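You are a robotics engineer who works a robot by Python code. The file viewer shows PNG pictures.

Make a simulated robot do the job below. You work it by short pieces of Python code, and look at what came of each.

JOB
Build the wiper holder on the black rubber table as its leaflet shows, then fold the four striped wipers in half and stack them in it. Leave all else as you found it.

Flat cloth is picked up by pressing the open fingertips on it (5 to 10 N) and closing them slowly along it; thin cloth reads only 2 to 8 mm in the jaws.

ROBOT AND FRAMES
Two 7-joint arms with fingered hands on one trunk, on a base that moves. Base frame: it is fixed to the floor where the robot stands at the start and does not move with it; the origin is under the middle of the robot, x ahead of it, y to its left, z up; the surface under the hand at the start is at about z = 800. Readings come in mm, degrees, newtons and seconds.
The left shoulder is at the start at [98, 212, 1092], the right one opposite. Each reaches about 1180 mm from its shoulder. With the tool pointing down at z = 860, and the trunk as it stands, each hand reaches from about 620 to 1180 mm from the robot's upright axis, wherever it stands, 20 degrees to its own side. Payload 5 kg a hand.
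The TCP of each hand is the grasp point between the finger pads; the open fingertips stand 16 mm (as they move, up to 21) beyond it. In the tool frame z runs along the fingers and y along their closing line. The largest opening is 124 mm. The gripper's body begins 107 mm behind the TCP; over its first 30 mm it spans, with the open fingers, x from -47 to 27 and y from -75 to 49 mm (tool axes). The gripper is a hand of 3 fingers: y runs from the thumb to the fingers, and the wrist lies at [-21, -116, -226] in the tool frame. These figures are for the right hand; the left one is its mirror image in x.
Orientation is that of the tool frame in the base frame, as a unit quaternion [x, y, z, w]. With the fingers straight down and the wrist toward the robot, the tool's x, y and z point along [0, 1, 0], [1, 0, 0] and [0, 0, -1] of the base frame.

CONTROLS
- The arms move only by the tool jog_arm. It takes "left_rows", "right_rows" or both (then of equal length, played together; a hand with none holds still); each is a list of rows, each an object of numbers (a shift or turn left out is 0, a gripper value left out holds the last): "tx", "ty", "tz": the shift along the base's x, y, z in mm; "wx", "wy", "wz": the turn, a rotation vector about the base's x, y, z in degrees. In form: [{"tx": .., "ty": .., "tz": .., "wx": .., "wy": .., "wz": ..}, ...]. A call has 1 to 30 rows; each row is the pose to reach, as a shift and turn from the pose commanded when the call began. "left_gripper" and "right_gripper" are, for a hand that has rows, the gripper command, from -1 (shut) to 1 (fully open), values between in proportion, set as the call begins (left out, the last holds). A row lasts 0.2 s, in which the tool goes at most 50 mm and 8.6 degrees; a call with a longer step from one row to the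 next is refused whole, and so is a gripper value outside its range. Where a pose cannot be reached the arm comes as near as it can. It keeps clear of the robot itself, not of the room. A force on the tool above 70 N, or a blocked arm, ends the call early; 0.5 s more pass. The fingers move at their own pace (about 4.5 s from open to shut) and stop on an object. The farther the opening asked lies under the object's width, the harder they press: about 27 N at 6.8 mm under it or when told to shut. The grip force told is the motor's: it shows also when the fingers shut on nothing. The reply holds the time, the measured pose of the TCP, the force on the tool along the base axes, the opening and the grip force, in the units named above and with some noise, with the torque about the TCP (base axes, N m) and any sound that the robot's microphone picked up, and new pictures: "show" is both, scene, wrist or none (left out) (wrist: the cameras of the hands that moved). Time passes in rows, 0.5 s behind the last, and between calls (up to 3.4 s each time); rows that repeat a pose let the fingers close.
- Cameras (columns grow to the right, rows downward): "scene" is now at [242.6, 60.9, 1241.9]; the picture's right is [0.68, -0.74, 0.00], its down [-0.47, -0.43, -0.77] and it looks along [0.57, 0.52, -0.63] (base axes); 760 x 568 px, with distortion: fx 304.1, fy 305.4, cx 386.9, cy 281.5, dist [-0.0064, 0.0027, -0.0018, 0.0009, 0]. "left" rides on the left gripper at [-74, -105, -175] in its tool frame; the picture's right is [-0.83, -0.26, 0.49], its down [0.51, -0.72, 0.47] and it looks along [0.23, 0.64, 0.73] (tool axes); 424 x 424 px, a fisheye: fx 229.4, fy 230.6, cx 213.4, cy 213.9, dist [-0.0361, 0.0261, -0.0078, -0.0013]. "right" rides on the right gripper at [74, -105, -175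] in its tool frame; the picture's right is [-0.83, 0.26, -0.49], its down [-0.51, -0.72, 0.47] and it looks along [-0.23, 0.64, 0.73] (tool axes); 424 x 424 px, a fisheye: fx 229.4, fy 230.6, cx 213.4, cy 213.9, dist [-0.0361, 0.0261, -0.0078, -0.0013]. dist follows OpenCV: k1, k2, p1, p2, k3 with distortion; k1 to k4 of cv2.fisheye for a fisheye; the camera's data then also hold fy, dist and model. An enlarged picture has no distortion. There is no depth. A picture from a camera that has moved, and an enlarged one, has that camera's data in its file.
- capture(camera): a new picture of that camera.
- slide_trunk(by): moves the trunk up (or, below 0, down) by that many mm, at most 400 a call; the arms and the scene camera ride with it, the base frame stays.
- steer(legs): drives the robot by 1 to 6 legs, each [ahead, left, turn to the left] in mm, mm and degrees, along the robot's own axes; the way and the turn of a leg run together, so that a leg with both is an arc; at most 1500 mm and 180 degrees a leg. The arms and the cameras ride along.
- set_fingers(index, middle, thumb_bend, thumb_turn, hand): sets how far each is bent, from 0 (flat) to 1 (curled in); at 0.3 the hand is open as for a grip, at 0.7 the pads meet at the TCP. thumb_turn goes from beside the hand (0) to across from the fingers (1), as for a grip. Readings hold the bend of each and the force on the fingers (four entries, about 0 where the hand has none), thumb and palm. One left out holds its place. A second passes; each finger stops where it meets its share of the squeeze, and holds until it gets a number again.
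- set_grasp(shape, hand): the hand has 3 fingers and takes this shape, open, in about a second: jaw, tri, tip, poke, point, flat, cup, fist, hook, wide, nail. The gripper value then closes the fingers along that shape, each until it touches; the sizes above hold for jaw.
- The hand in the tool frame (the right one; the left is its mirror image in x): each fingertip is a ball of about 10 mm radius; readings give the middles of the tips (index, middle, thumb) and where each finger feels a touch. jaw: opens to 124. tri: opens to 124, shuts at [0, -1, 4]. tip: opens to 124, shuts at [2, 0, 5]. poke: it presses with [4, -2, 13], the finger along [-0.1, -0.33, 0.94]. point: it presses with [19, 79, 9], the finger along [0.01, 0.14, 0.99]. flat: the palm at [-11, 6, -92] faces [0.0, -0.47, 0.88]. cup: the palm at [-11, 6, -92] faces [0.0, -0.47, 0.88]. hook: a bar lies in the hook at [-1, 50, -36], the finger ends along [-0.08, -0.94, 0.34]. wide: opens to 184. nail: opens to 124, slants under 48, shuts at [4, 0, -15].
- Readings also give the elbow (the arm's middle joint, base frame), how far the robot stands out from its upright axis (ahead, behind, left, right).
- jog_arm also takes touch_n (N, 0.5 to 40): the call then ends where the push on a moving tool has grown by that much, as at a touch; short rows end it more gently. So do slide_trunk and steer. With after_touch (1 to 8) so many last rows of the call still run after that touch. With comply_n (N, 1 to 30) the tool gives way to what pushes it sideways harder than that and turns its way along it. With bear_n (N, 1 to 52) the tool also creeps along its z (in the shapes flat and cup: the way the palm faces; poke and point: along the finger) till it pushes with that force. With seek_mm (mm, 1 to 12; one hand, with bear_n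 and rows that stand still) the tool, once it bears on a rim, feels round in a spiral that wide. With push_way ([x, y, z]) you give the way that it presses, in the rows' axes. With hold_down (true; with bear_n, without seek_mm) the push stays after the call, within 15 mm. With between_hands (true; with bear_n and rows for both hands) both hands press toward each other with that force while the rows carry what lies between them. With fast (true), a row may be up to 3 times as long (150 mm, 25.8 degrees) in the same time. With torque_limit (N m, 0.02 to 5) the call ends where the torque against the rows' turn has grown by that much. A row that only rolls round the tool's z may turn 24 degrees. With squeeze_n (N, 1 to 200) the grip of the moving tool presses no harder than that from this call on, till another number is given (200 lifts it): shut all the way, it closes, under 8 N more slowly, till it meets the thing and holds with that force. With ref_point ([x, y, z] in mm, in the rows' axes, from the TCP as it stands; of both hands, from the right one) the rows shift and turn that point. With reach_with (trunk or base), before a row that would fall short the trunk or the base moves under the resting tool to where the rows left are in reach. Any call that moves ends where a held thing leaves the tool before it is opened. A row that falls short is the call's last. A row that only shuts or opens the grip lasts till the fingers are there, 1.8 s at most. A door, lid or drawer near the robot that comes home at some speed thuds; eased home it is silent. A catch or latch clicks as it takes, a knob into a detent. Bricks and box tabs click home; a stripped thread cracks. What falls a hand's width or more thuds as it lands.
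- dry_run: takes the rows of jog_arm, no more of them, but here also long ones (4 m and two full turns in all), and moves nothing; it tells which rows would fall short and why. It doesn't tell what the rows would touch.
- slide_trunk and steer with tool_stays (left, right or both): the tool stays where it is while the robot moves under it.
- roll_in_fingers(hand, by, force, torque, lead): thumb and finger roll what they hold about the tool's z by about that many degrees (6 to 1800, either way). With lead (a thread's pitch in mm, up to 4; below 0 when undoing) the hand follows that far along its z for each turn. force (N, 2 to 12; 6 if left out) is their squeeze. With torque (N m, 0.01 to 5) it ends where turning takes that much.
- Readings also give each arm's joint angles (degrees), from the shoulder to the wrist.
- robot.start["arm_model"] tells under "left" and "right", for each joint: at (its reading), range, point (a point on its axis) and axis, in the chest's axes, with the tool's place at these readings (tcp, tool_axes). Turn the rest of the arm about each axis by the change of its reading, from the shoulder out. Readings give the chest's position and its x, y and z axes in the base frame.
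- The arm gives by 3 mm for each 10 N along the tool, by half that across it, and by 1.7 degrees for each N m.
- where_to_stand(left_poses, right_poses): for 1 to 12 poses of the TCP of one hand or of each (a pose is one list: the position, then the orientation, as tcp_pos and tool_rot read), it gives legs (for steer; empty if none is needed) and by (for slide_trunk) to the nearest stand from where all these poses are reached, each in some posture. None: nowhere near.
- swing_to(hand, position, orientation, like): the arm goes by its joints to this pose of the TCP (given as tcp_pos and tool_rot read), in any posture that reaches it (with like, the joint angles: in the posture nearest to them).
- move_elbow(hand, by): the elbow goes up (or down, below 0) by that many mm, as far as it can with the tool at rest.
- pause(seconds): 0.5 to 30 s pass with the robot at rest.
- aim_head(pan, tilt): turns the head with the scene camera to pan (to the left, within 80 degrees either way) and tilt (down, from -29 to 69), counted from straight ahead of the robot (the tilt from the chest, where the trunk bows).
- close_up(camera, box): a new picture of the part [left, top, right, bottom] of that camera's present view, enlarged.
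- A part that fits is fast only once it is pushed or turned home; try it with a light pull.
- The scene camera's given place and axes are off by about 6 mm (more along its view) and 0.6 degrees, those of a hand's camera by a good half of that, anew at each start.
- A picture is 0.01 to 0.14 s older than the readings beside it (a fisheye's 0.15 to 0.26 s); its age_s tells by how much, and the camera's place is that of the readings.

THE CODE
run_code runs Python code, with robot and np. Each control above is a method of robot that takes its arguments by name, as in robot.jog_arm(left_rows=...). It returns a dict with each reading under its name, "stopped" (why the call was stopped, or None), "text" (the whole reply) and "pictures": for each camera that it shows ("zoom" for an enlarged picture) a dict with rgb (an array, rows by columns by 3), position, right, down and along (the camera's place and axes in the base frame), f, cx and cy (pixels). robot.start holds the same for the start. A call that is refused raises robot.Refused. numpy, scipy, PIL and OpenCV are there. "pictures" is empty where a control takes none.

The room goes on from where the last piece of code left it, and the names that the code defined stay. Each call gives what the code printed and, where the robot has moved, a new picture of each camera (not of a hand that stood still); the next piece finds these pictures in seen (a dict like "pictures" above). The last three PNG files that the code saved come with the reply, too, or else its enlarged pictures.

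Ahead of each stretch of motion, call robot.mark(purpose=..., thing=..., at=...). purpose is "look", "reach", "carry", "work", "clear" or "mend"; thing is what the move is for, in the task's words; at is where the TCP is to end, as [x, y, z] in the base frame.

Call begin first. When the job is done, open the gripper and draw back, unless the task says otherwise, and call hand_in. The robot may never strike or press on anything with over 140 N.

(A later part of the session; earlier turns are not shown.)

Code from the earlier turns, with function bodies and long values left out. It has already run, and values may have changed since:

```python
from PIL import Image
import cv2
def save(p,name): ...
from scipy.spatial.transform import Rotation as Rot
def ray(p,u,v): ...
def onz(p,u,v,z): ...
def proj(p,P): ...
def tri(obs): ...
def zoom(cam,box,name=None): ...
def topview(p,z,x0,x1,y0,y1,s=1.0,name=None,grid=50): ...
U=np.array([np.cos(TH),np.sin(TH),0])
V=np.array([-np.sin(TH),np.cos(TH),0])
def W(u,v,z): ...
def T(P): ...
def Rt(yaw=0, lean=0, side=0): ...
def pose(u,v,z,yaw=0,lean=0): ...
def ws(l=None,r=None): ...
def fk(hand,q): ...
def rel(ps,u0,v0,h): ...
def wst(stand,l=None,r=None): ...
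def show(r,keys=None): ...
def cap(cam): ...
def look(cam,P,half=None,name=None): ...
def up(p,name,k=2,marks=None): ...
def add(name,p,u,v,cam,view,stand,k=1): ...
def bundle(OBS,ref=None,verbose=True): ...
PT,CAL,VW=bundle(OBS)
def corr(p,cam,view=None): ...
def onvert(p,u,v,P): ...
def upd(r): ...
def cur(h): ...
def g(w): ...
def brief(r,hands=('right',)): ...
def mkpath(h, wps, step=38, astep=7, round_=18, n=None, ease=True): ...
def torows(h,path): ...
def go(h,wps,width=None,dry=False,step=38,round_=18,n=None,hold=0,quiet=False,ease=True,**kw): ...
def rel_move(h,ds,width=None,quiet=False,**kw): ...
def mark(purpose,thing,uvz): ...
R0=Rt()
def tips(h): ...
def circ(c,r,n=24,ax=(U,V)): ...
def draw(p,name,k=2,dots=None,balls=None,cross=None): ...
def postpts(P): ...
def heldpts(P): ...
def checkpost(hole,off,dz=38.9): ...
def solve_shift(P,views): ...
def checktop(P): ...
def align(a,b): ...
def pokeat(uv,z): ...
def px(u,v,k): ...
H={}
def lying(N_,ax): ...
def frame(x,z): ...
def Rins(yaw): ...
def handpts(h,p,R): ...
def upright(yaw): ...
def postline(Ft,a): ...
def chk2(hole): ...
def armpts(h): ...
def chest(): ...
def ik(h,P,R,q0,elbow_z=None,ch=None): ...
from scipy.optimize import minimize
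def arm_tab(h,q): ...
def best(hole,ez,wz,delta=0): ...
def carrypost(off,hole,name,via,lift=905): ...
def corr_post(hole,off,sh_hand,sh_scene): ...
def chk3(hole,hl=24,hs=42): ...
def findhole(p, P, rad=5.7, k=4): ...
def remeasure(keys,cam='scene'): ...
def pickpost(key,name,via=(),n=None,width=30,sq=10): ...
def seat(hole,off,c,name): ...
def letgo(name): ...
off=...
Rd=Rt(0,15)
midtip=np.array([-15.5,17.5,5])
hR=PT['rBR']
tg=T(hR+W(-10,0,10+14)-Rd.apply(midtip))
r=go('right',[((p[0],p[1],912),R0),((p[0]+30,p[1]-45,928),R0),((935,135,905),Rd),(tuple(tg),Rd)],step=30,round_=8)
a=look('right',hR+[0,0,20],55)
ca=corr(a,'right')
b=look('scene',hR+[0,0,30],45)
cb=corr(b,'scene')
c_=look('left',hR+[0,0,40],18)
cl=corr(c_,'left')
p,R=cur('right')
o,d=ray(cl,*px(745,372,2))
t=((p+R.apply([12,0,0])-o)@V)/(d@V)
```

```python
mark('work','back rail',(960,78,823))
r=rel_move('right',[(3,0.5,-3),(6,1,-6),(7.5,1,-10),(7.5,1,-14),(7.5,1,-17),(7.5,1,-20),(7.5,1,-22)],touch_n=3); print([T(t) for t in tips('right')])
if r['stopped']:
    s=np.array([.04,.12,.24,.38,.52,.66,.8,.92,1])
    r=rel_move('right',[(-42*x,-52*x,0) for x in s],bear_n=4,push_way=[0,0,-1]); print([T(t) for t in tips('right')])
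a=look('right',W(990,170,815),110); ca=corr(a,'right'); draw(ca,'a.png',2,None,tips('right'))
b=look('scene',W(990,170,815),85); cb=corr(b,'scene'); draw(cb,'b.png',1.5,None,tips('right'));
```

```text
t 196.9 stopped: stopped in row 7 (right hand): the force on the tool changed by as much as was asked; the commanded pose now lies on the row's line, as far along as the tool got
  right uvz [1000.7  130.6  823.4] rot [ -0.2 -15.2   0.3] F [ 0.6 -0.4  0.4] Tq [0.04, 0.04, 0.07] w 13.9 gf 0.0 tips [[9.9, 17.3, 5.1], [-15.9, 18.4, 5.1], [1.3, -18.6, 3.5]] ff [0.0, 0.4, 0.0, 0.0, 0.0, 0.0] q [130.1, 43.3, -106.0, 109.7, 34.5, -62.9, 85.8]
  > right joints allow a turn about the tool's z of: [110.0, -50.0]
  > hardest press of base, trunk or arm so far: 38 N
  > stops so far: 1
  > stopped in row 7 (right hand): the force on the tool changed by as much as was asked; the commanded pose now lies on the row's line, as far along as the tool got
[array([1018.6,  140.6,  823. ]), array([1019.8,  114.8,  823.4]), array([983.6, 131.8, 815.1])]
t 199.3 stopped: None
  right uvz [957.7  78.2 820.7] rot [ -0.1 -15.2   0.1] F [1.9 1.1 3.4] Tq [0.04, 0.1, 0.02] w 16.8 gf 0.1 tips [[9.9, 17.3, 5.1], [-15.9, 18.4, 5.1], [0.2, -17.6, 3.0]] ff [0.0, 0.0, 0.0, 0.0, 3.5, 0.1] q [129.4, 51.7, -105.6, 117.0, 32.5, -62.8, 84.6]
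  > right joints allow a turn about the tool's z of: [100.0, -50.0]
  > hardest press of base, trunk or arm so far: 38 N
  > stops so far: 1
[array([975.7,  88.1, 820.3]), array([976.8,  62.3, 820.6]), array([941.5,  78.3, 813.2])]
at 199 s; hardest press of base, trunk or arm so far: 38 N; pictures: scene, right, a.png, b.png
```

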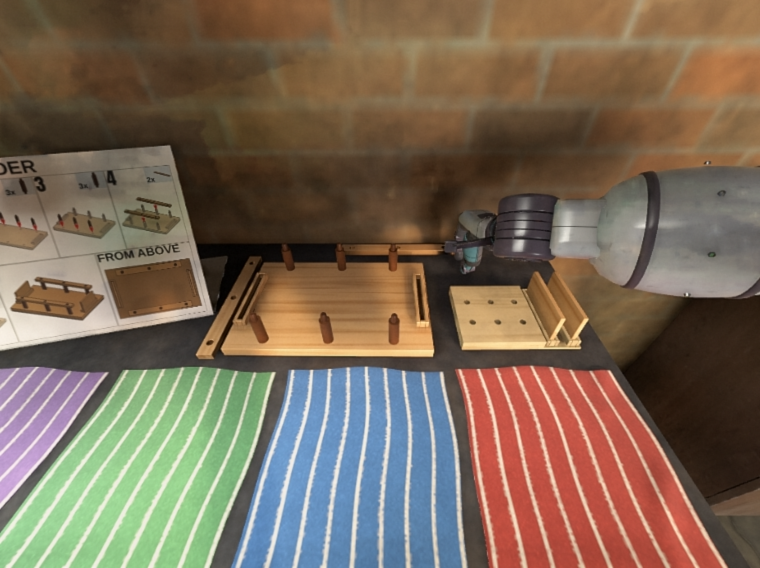

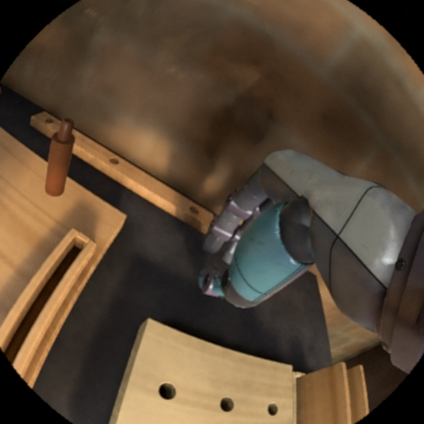

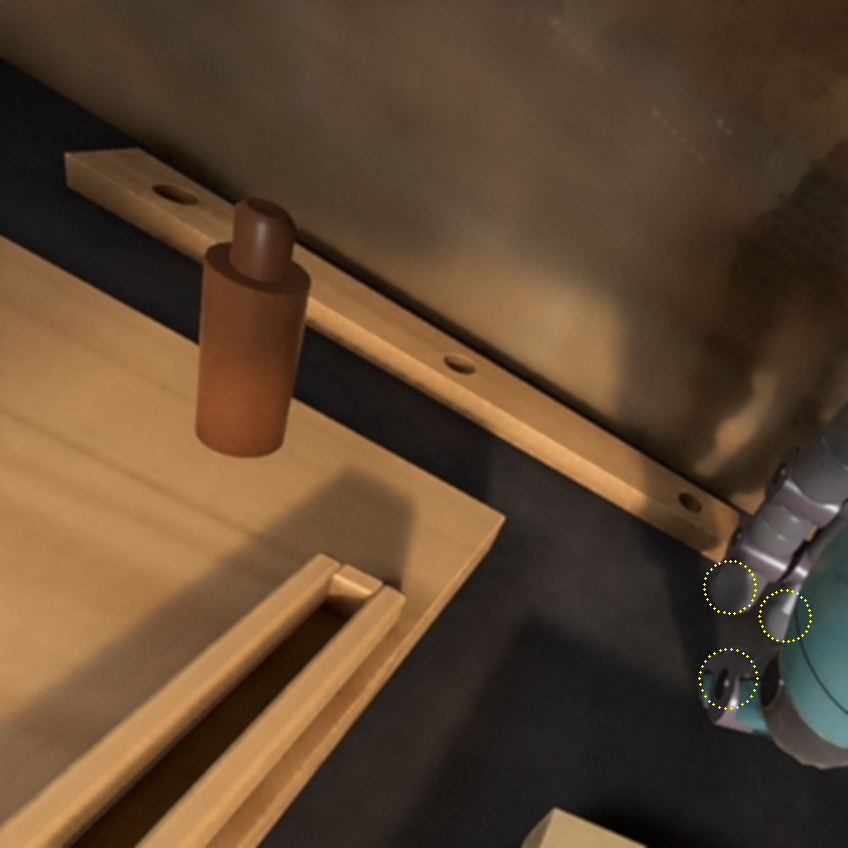

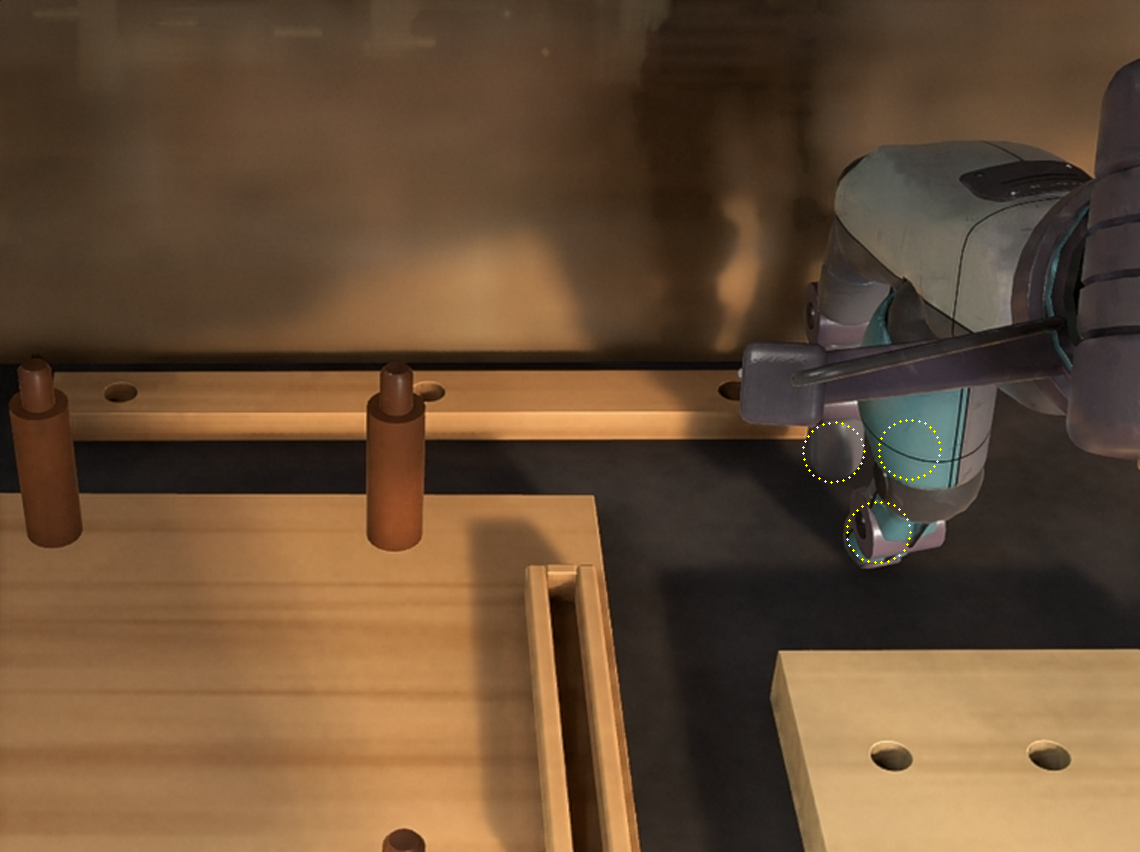

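```python
Rd=Rt(0,9); midtip=np.array([-15.9,18.4,5.1])
tg=T(hR+W(0,0.5,10+3)-Rd.apply(midtip)); print(tg)
mark('mend','back rail',tg-[0,0,5])
r=go('right',[((962,85,838),Rd),((tg[0]-6,tg[1]-6,838),Rd),(tuple(tg),Rd)],step=20,round_=5,quiet=True)
r=rel_move('right',[(0,0,0)]*7,bear_n=6,push_way=[0,0,-1]); print([T(t) for t in tips('right')])
a=look('right',hR+[0,0,10],55); ca=corr(a,'right'); draw(ca,'a.png',2,circ(hR,6.6),tips('right'))
c_=look('left',hR+[0,0,20],10); cl=corr(c_,'left'); draw(cl,'c.png',2,circ(hR,6.6),tips('right'));
```

```text
[1001.7  130.7  829.6]
t 203.0 stopped: None
  right uvz [1001.8  131.5  824.9] rot [ 0.1 -9.3  0.2] F [0.5 0.9 5.2] Tq [0.08, -0.01, 0.07] w 15.8 gf 0.1 tips [[7.7, 18.3, 6.0], [-15.9, 18.4, 5.1], [-0.7, -18.9, 3.7]] ff [3.7, 0.9, 0.1, 0.0, 0.0, 0.0] q [130.3, 42.4, -103.9, 106.6, 43.6, -63.0, 79.7]
  > right joints allow a turn about the tool's z of: [110.0, -220.0]
  > hardest press of base, trunk or arm so far: 38 N
  > stops so far: 1
[array([1020.9,  139.3,  822. ]), array([1020.9,  115.7,  822.8]), array([983.8, 130.8, 818.2])]
at 203 s; hardest press of base, trunk or arm so far: 38 N; pictures: scene, right, a.png, c.png
```

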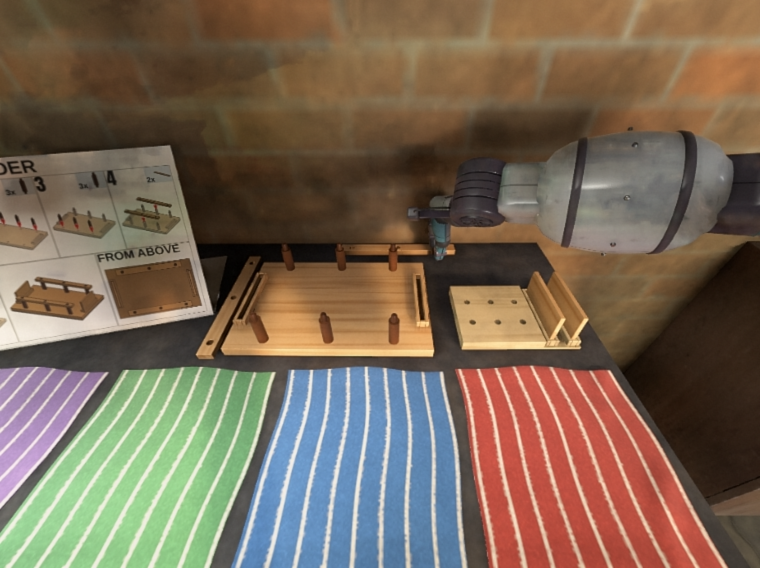

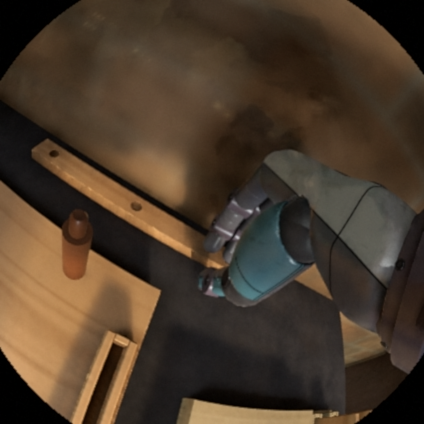

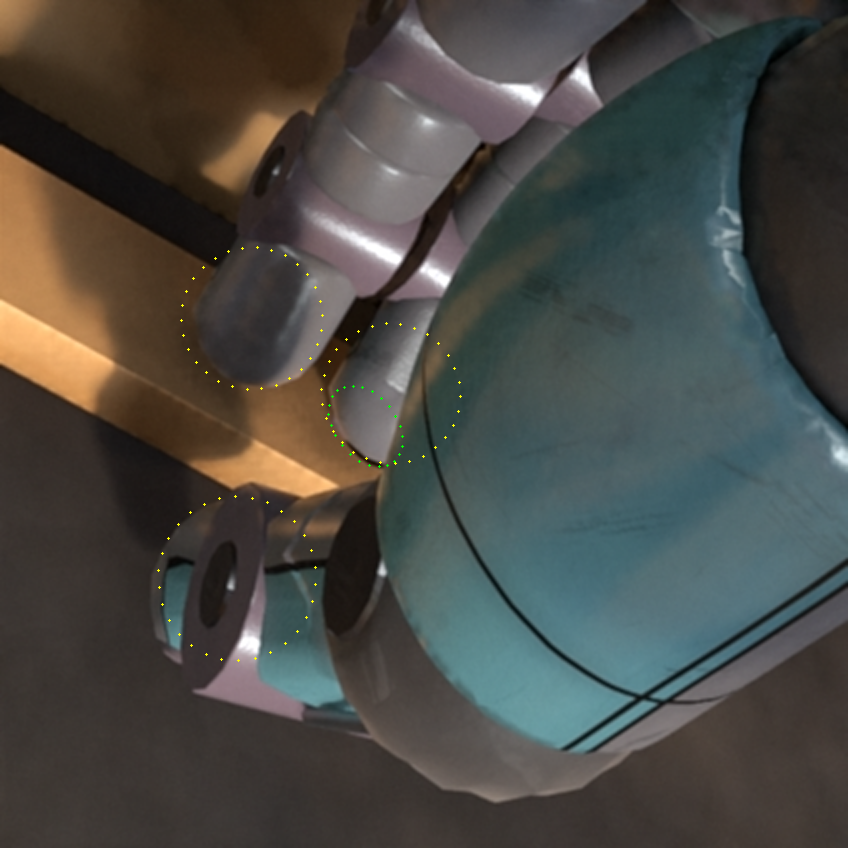

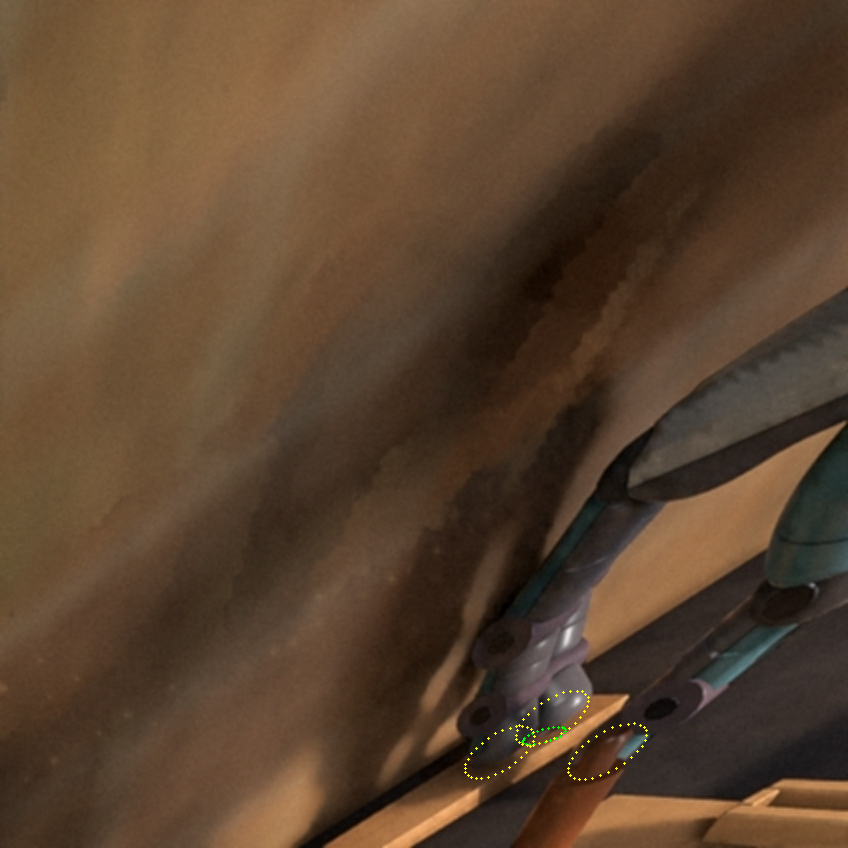

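```python
mark('work','back rail',(960,80,825))
w=3.0*U*np.sign(np.cross(U,-V)[2]*-1)   # roll that lowers the right (middle) finger
rows=[]
for x,rr in ((0,.5),(0,1),(.05,1),(.12,1),(.2,1),(.28,1)):
    d=W(-42*x,-52*x,0); rows.append(dict(tx=d[0],ty=d[1],tz=0,wx=w[0]*rr,wy=w[1]*rr,wz=0))
print(T(Rot.from_rotvec(w,degrees=True).apply(-V*16)))
r=upd(robot.jog_arm(right_rows=rows,bear_n=6,push_way=[0,0,-1])); brief(r); print([T(t) for t in tips('right')])
a=look('right',hR+[0,0,10],55); ca=corr(a,'right'); draw(ca,'a.png',2,circ(hR,6.6),tips('right'))
b=look('scene',W(990,200,815),85); cb=corr(b,'scene'); draw(cb,'b.png',1.5,np.r_[circ(PT['rBM'],6.6),circ(PT['rBL'],6.6)],tips('right'));
```

```text
[ -0.  -16.   -0.8]
t 204.7 stopped: None
  right uvz [991.  118.3 824.5] rot [ 3.1 -9.1  0.2] F [2.8 1.7 4.7] Tq [0.08, -0.01, 0.08] w 14.9 gf 0.0 tips [[7.7, 18.3, 6.0], [-15.8, 19.7, 5.4], [-0.7, -18.9, 3.7]] ff [4.1, 5.4, 0.1, 0.1, 0.0, 0.1] q [129.3, 45.7, -102.8, 108.6, 43.7, -60.7, 79.9]
  > right joints allow a turn about the tool's z of: [110.0, -220.0]
  > hardest press of base, trunk or arm so far: 38 N
  > stops so far: 1
[array([1009.9,  126.3,  821.9]), array([1011.4,  102.8,  821.4]), array([972.9, 117.8, 817.8])]
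at 205 s; hardest press of base, trunk or arm so far: 38 N; pictures: scene, right, a.png, b.png
```

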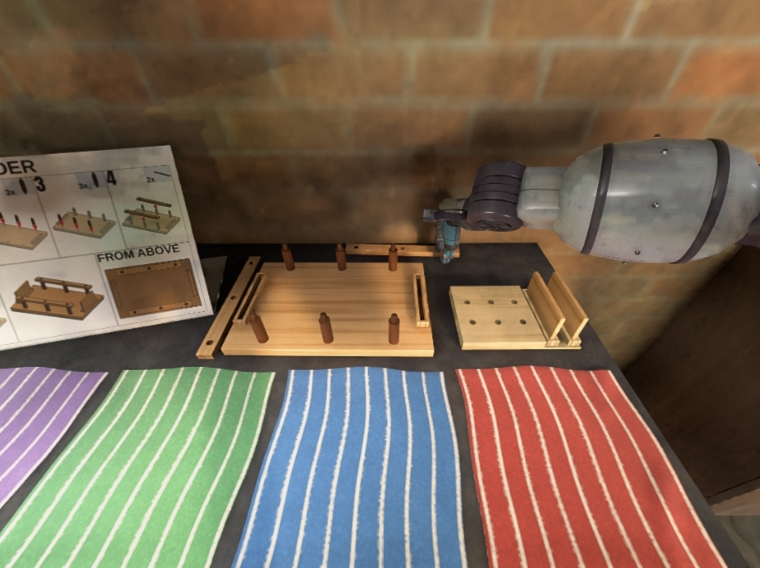

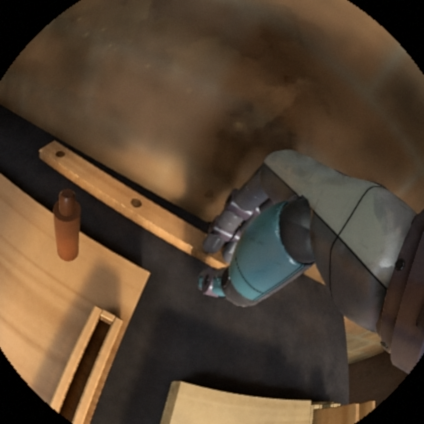

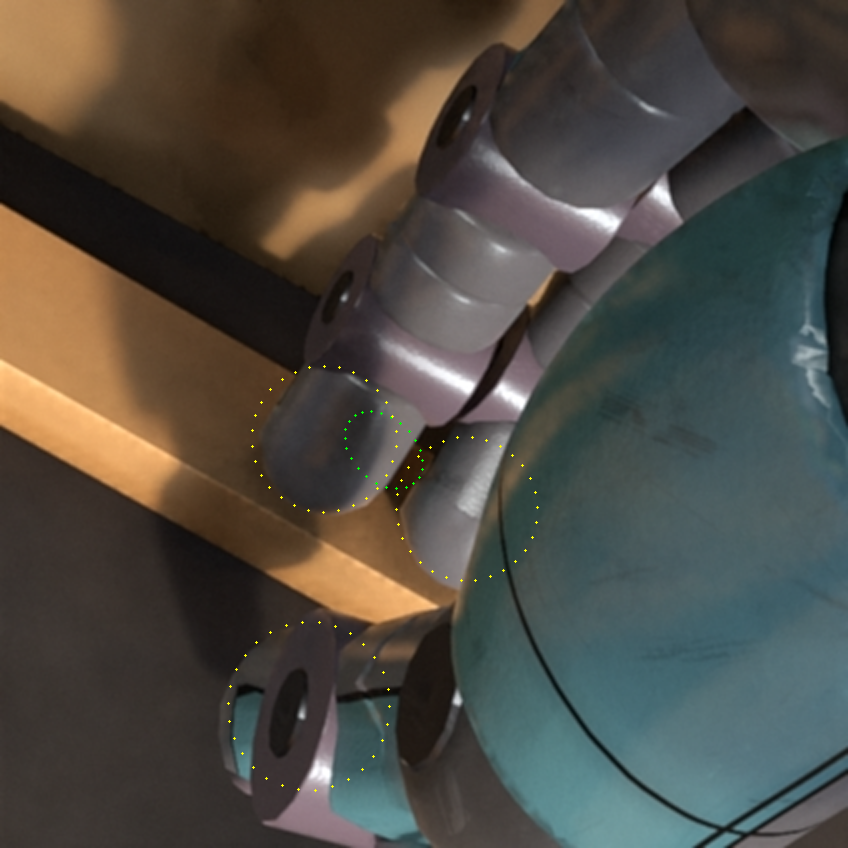

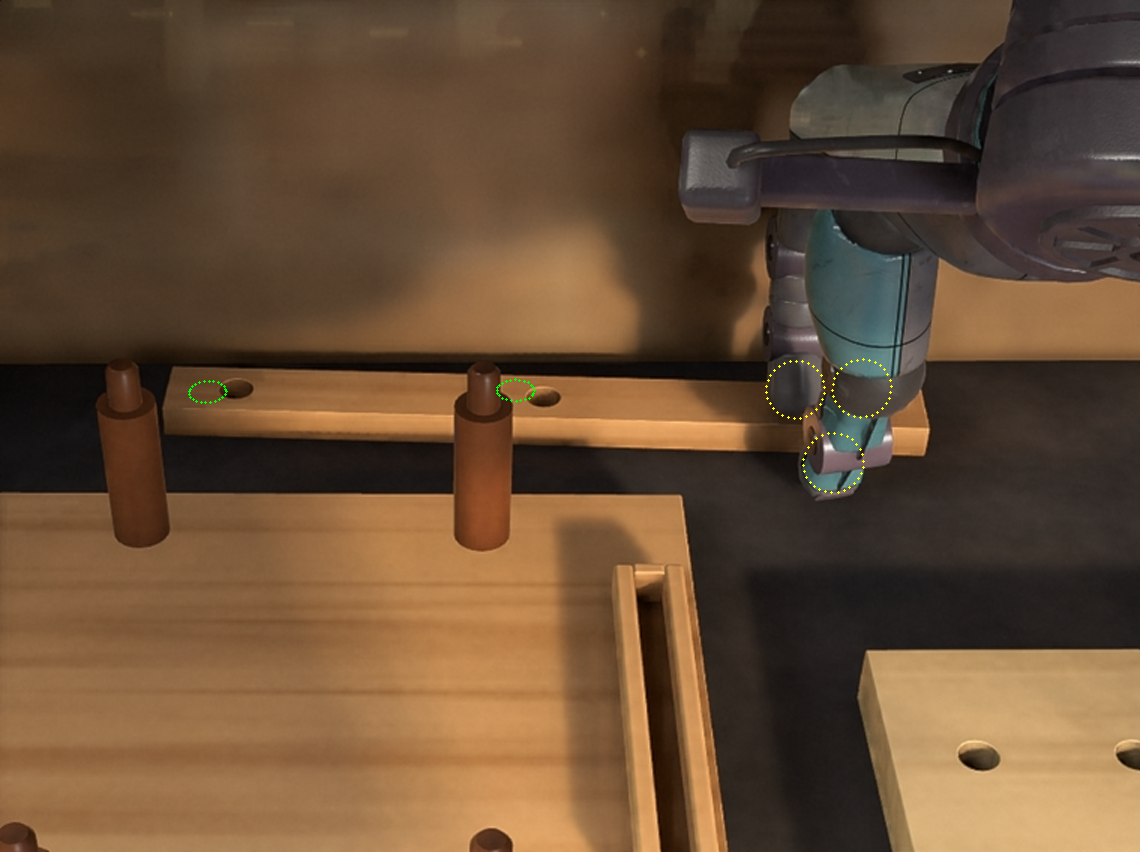

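```python
mark('work','back rail',(945,42,825))
pts_=[(-3,-3),(-9,-8),(-17,-15),(-25,-23),(-33,-32),(-39,-42),(-43,-52),(-45,-62),(-46,-70),(-46,-76)]
r=rel_move('right',[(a,b,0) for a,b in pts_],bear_n=6,push_way=[0,0,-1]); print([T(t) for t in tips('right')])
a=look('right',W(990,150,815),100); ca=corr(a,'right'); draw(ca,'a.png',2,None,tips('right'))
b=look('scene',W(990,150,815),85); cb=corr(b,'scene'); draw(cb,'b.png',1.5,None,tips('right'));
```

```text
t 207.3 stopped: None
  right uvz [944.3  42.3 824. ] rot [ 3.2 -9.1  0.2] F [0.5 2.  6.4] Tq [0.07, -0.04, 0.06] w 14.9 gf 0.2 tips [[8.9, 17.5, 4.8], [-15.5, 16.4, 5.7], [-0.7, -18.9, 3.7]] ff [5.0, 3.9, 0.0, 0.0, 0.1, 0.0] q [128.3, 56.9, -101.9, 116.2, 42.9, -59.1, 76.2]
  > right joints allow a turn about the tool's z of: [110.0, -220.0]
  > hardest press of base, trunk or arm so far: 38 N
  > stops so far: 1
[array([962.3,  51.4, 822.5]), array([961.5,  27.1, 820.1]), array([926.3,  41.9, 817.3])]
at 207 s; hardest press of base, trunk or arm so far: 38 N; pictures: scene, right, a.png, b.png
```

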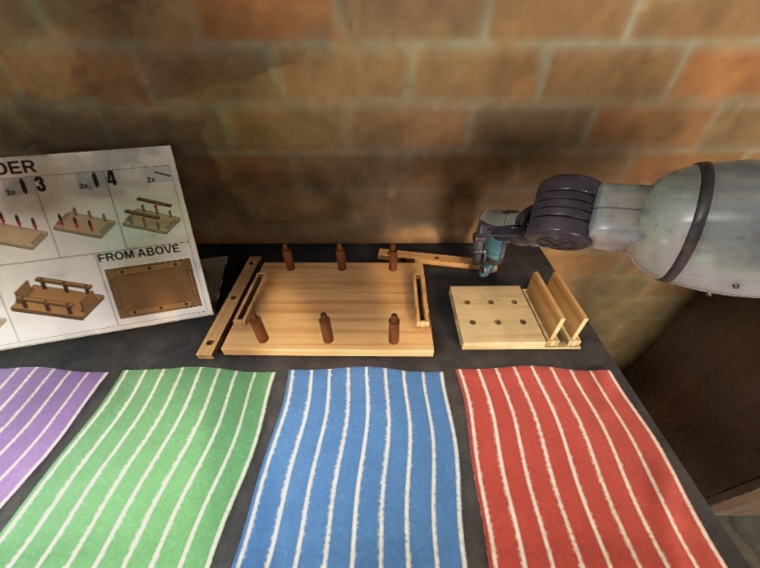

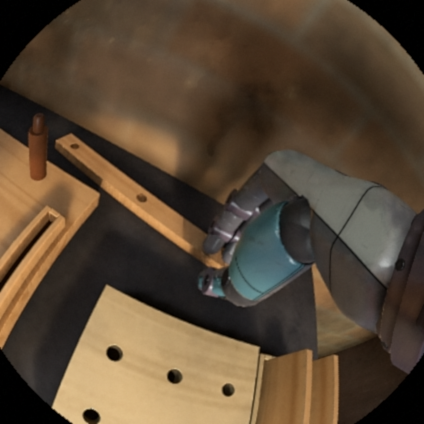

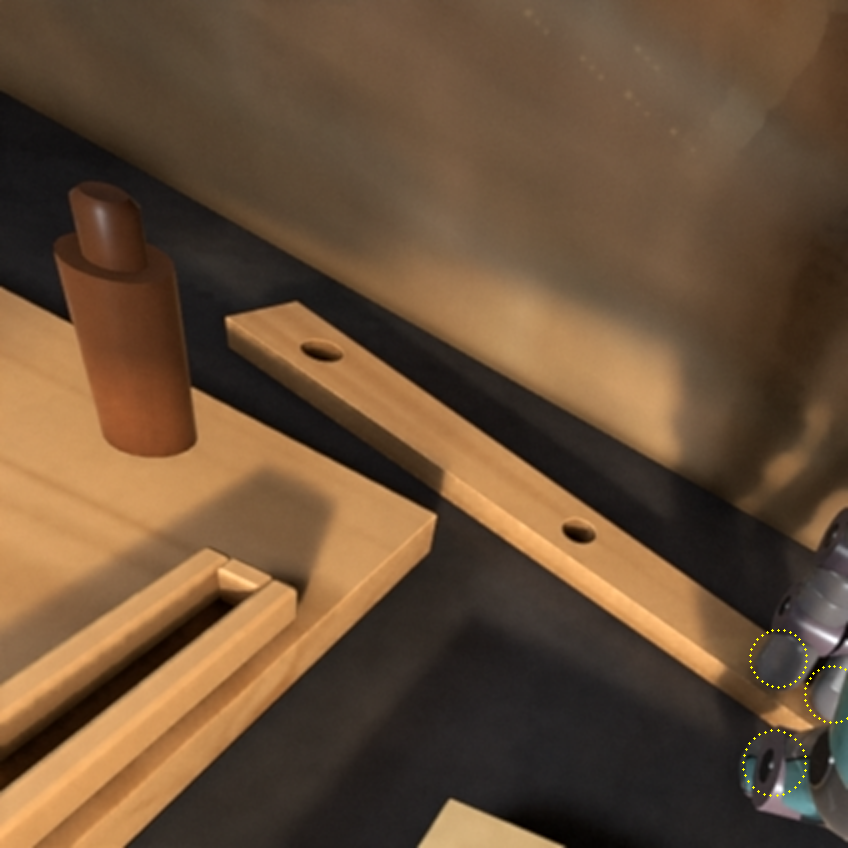

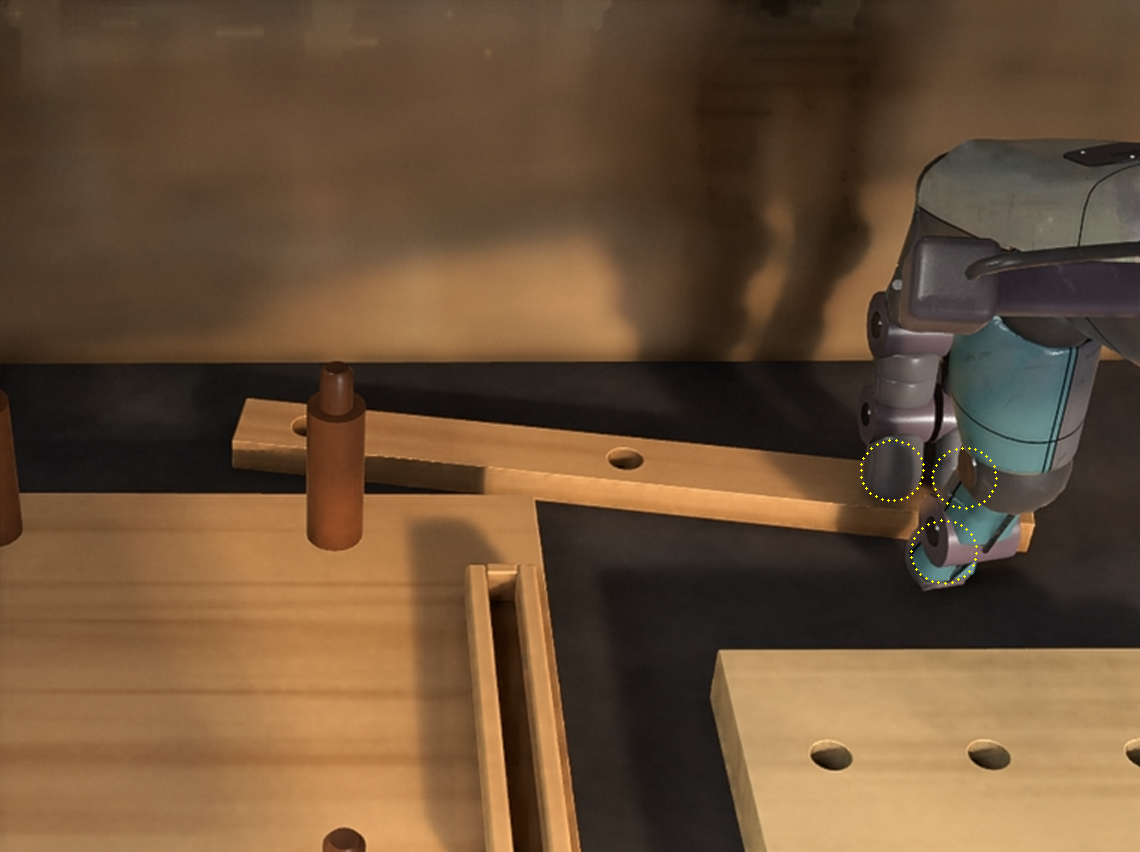

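```python
rM=onz(cb,*px(625,458,1.5),814.5); e1=onz(cb,*px(232,441,1.5),814.5); e2=onz(cb,*px(880,506,1.5),814.5)
rd=(e1-e2)/np.linalg.norm(e1-e2); yawr=np.degrees(np.arctan2(-T(rd)[0],T(rd)[1])); 
rM2=onz(ca,*px(579,531,2),814.5); rL2=onz(ca,*px(322,351,2),814.5); print(T(rM),T(rM2),T(rL2),yawr,np.degrees(np.arctan2(-T(rL2-rM2)[0],T(rL2-rM2)[1])))
Rr=Rt(yawr,1.5)
gp=T(rM+Rr.apply([1,0.5,0])); gp[2]=824
mark('reach','back rail',(gp[0],gp[1],817))
p=T(cur('right')[0])
r=go('right',[((p[0],p[1]+3,846),None),((gp[0],gp[1]-10,846),Rr),(tuple(gp),Rr)],step=20,round_=6,width=36,quiet=True)
r=rel_move('right',[(0,0,-z) for z in (3,6,8,10,12)],touch_n=3); print([T(t) for t in tips('right')])
a=look('right',rM,55); ca=corr(a,'right'); draw(ca,'a.png',2,circ(rM,6.6),tips('right'))
b=look('scene',rM,85); cb=corr(b,'scene'); draw(cb,'b.png',1.5,np.r_[circ(rM,6.6),circ(rM+109.5*rd,6.6),circ(rM-109.5*rd,6.6)],tips('right'));
```

```text
[979.9 137.1 814.5] [979.  133.7 814.5] [997.  239.3 814.5] -9.574632705902708 -9.660300137388008
t 210.7 stopped: stopped in row 3 (right hand): the force on the tool changed by as much as was asked; the commanded pose now lies on the row's line, as far along as the tool got
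  right uvz [980.7 136.3 817.3] rot [-0.6 -1.4 -9.9] F [ 0.4 -0.1  0.5] Tq [-0.02, 0.07, 0.02] w 35.0 gf 0.0 tips [[8.0, 27.9, 5.3], [-14.7, 27.6, 4.6], [0.1, -28.6, 4.1]] ff [0.0, 0.1, 0.0, 0.1, 0.3, 0.0] q [129.0, 39.5, -101.0, 105.0, 51.3, -73.8, 83.6]
  > right joints allow a turn about the tool's z of: [110.0, -220.0]
  > hardest press of base, trunk or arm so far: 38 N
  > stops so far: 1
  > stopped in row 3 (right hand): the force on the tool changed by as much as was asked; the commanded pose now lies on the row's line, as far along as the tool got
[array([1009.6,  139.3,  812.6]), array([1005.4,  117. ,  813.5]), array([952.6, 141.2, 812.5])]
at 211 s; hardest press of base, trunk or arm so far: 38 N; pictures: scene, right, a.png, b.png
```

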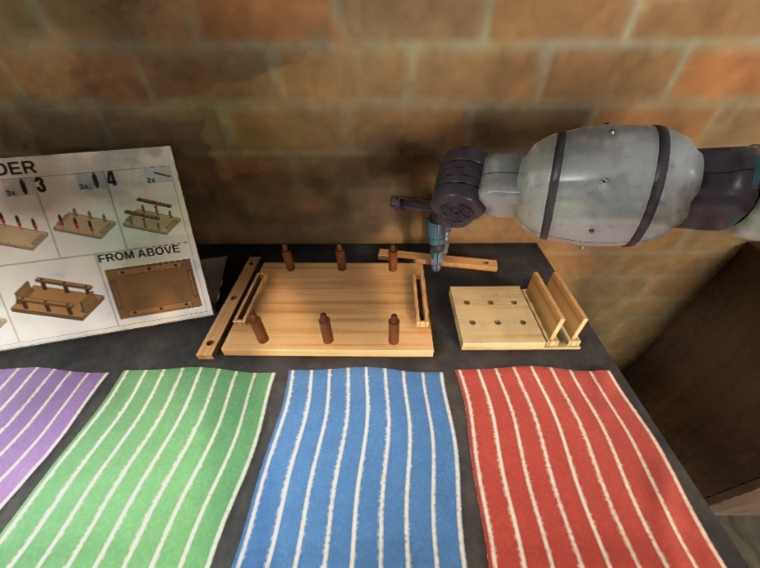

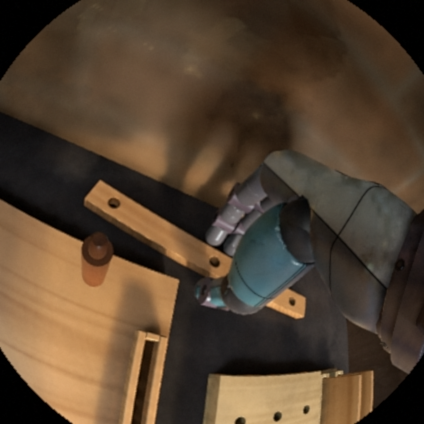

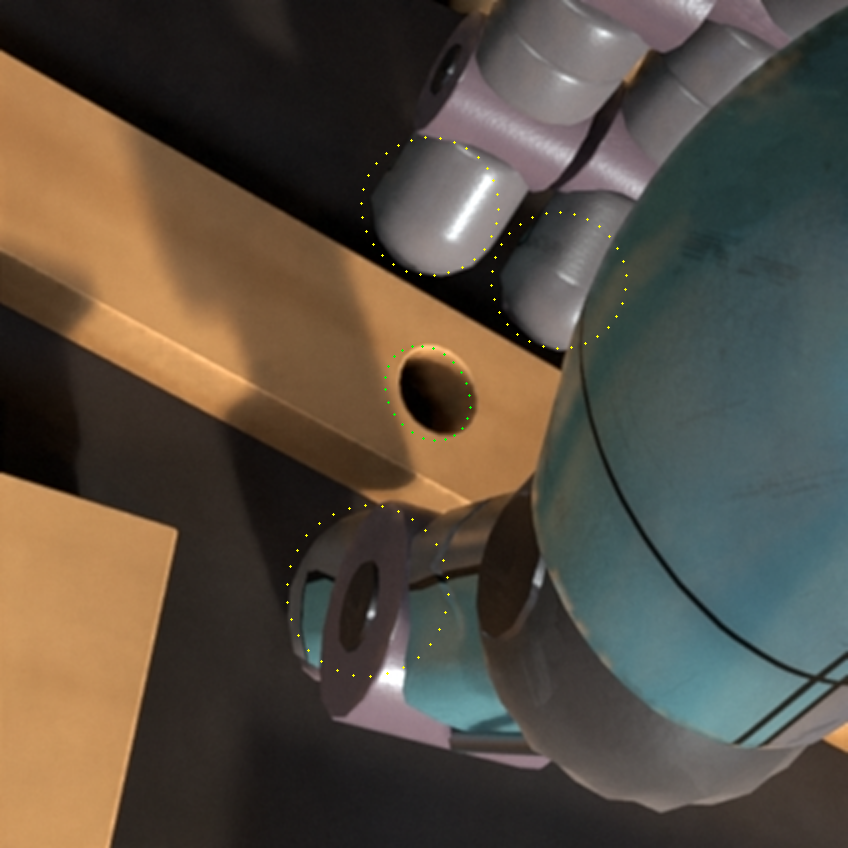

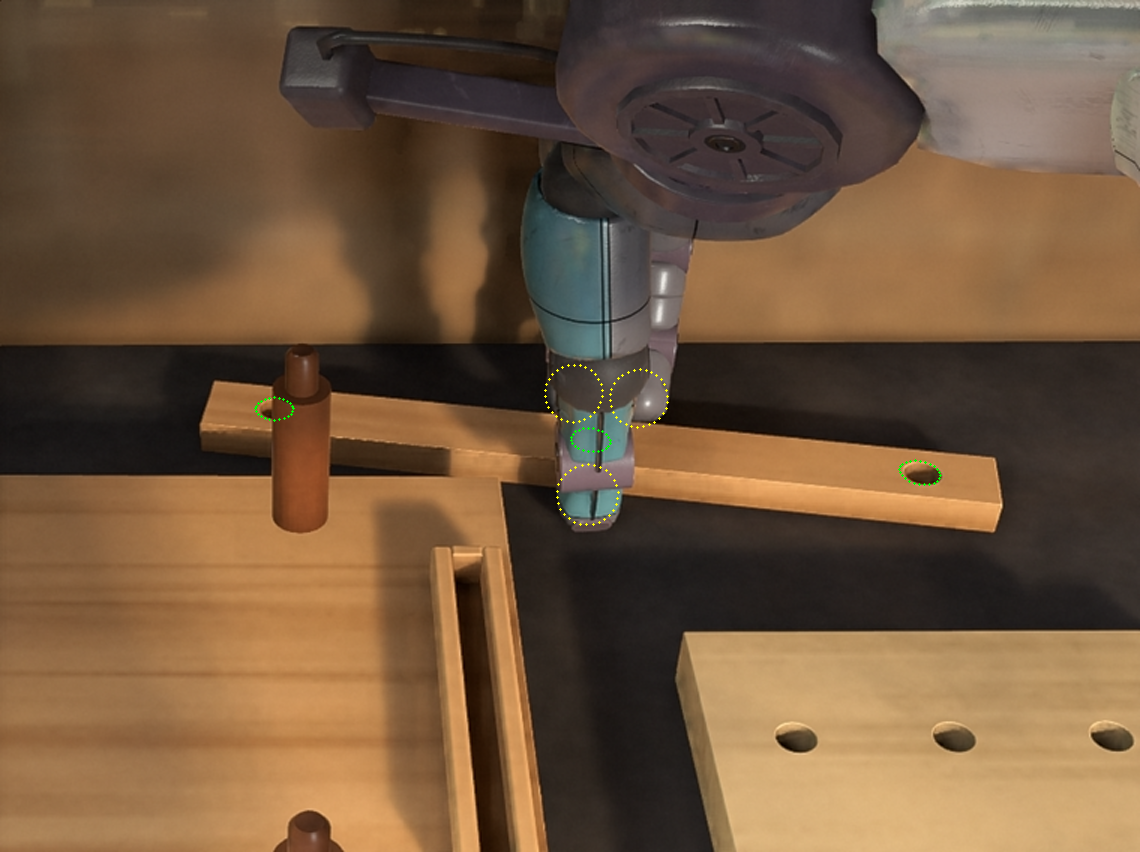

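```python
r=rel_move('right',[(0,0,0)]*8,width=0,squeeze_n=14,bear_n=4); print([T(t) for t in tips('right')])
mark('carry','back rail',(929,346,888))
if r['right_gripper_width']>15:
    r=rel_move('right',[(0,0,z) for z in (3,8,16,26,38)])
a=look('right',rM+[0,0,35],130); ca=corr(a,'right'); draw(ca,'a.png',2,None,tips('right'))
b=look('scene',rM+[0,0,35],85); cb=corr(b,'scene'); draw(cb,'b.png',1.5,np.r_[circ(rM,6.6),circ(rM+109.5*rd,6.6),circ(rM-109.5*rd,6.6)]+[0,0,36],tips('right'));
```

```text
t 213.8 stopped: None
  right uvz [980.3 136.1 816.8] rot [-0.5 -1.5 -9.9] F [ 0.6 -0.1  4.1] Tq [0.03, 0.1, 0.03] w 21.1 gf 14.0 tips [[8.2, 19.7, 4.4], [-15.5, 20.8, 4.1], [0.2, -21.0, 3.3]] ff [9.3, 3.9, 0.0, 0.0, 15.2, 0.0] q [128.8, 39.5, -100.9, 105.1, 51.2, -73.7, 83.7]
  > right joints allow a turn about the tool's z of: [110.0, -220.0]
  > hardest press of base, trunk or arm so far: 38 N
  > stops so far: 1
[array([1001.2,  140.8,  812.9]), array([998.3, 117.3, 813.4]), array([959.8, 139.9, 812.9])]
t 215.5 stopped: None
  right uvz [980.5 135.8 853.4] rot [-0.6 -1.4 -9.9] F [ 0.4 -0.5 -0.3] Tq [0.04, 0.12, 0.06] w 20.1 gf 14.4 tips [[8.2, 19.7, 4.4], [-16.8, 19.9, 3.9], [0.7, -20.7, 3.9]] ff [8.2, 3.8, 0.1, 0.0, 12.1, 0.0] q [131.3, 39.9, -99.4, 105.5, 54.2, -75.6, 82.0]
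  > right joints allow a turn about the tool's z of: [110.0, -220.0]
  > hardest press of base, trunk or arm so far: 38 N
  > stops so far: 1
at 215 s; hardest press of base, trunk or arm so far: 38 N; pictures: scene, right, a.png, b.png
```

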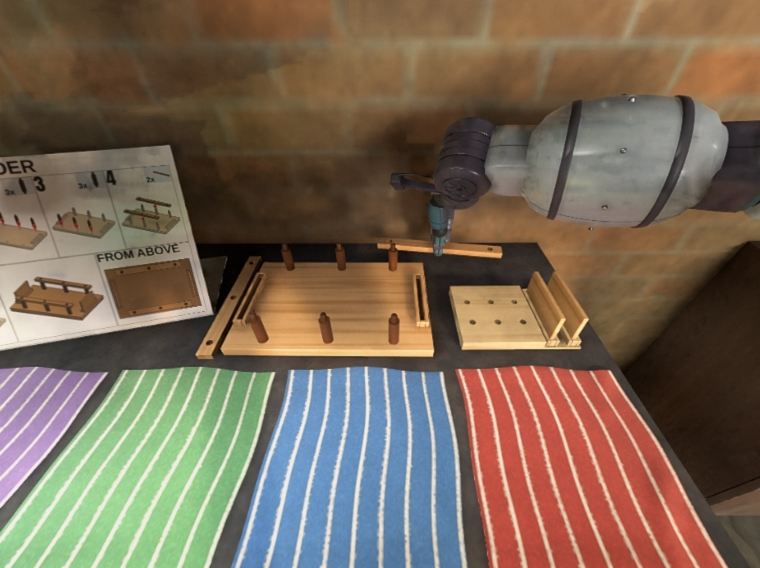

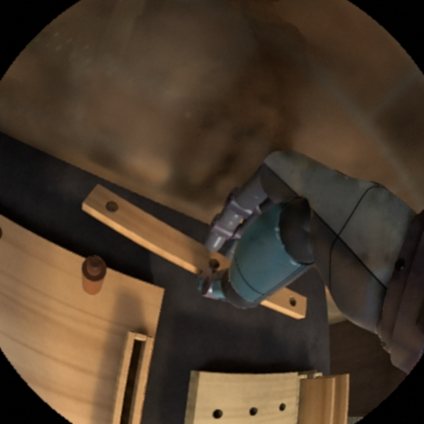

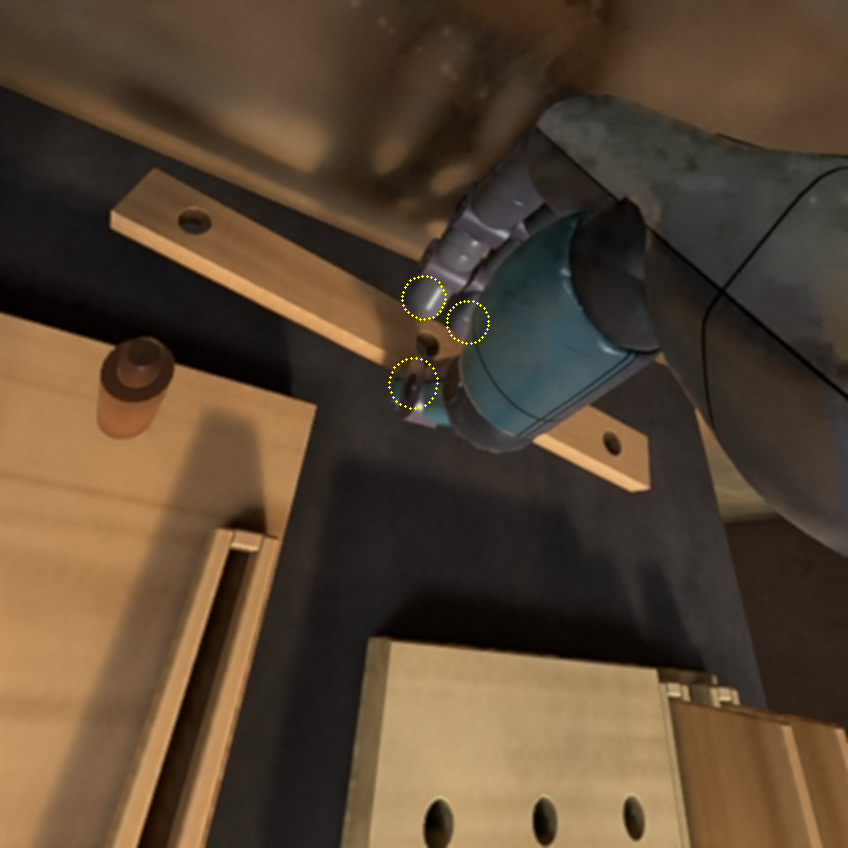

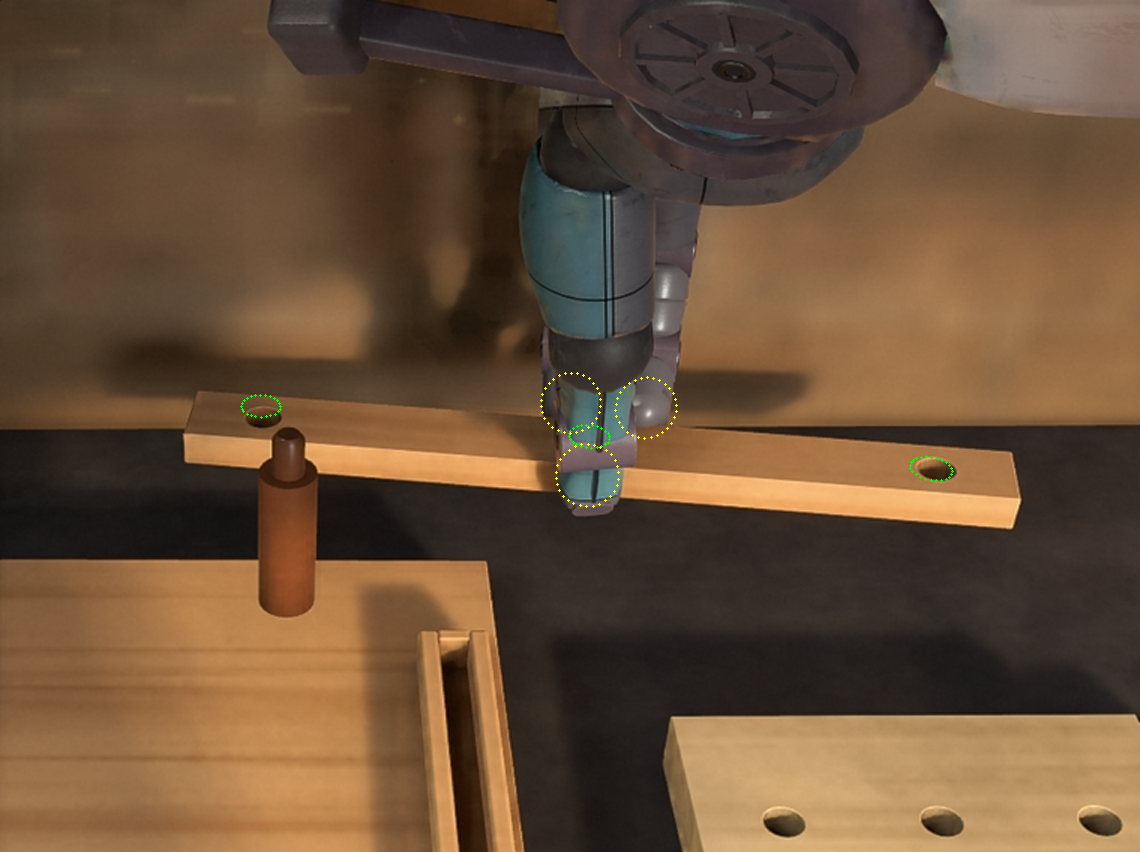

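```python
def findcirc(p,P,rad,rng=7,sign=1,band=0.6):
    from scipy.ndimage import map_coordinates
    g_=np.log(cv2.GaussianBlur(p['rgb'].astype(np.float32).sum(2),(0,0),0.8)+1)
    def score(c):
        C=np.array([c[0],c[1],P[2]]); a=proj(p,circ(C,rad-band,40)); b=proj(p,circ(C,rad+band,40))
        dv=map_coordinates(g_,[b[:,1],b[:,0]],order=1)-map_coordinates(g_,[a[:,1],a[:,0]],order=1)
        return -np.mean(np.clip(dv if sign else np.abs(dv),-.5,.5))
    best=min(((score(P[:2]+[dx,dy]),dx,dy) for dx in np.arange(-rng,rng+.1,.7) for dy in np.arange(-rng,rng+.1,.7)))
    s=minimize(score,P[:2]+best[1:],method='Nelder-Mead',options=dict(xatol=.02,initial_simplex=P[:2]+best[1:]+np.array([[0,0],[.5,0],[0,.5]])))
    return np.r_[s.x,P[2]],-s.fun
p,R=cur('right')
hl,e1=tri([(ca,*px(194,221,2)),(cb,*px(263,416,1.5))]); hr,e2=tri([(ca,*px(612,443,2)),(cb,*px(935,469,1.5))]); print(T(hl),e1,T(hr),e2,np.linalg.norm(hl-hr))
H['BL']=H['BM']+(H['FL']-H['FM'])
ims=[]
for k in ('BL','BM','BR'):
    z=corr(look('scene',H[k]+[0,0,45],20),'scene'); ims.append(draw(z,None,1,postpts(H[k]+[0,0,63.6]))[:,190:570]); print(k,T(H[k]))
Image.fromarray(np.hstack(ims)).save('c.png')
```

```text
[995.9 243.7 847.8] [0.4716341569213176, 0.47163415692135596] [961.3  27.7 850.8] [0.33237789817739716, 0.3323778981774558] 218.78032824970882
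BL [929.5 455.5 823.8]
BM [928.9 346.  823.8]
BR [927.4 236.5 823.8]
at 215 s; hardest press of base, trunk or arm so far: 38 N; pictures: c.png
```

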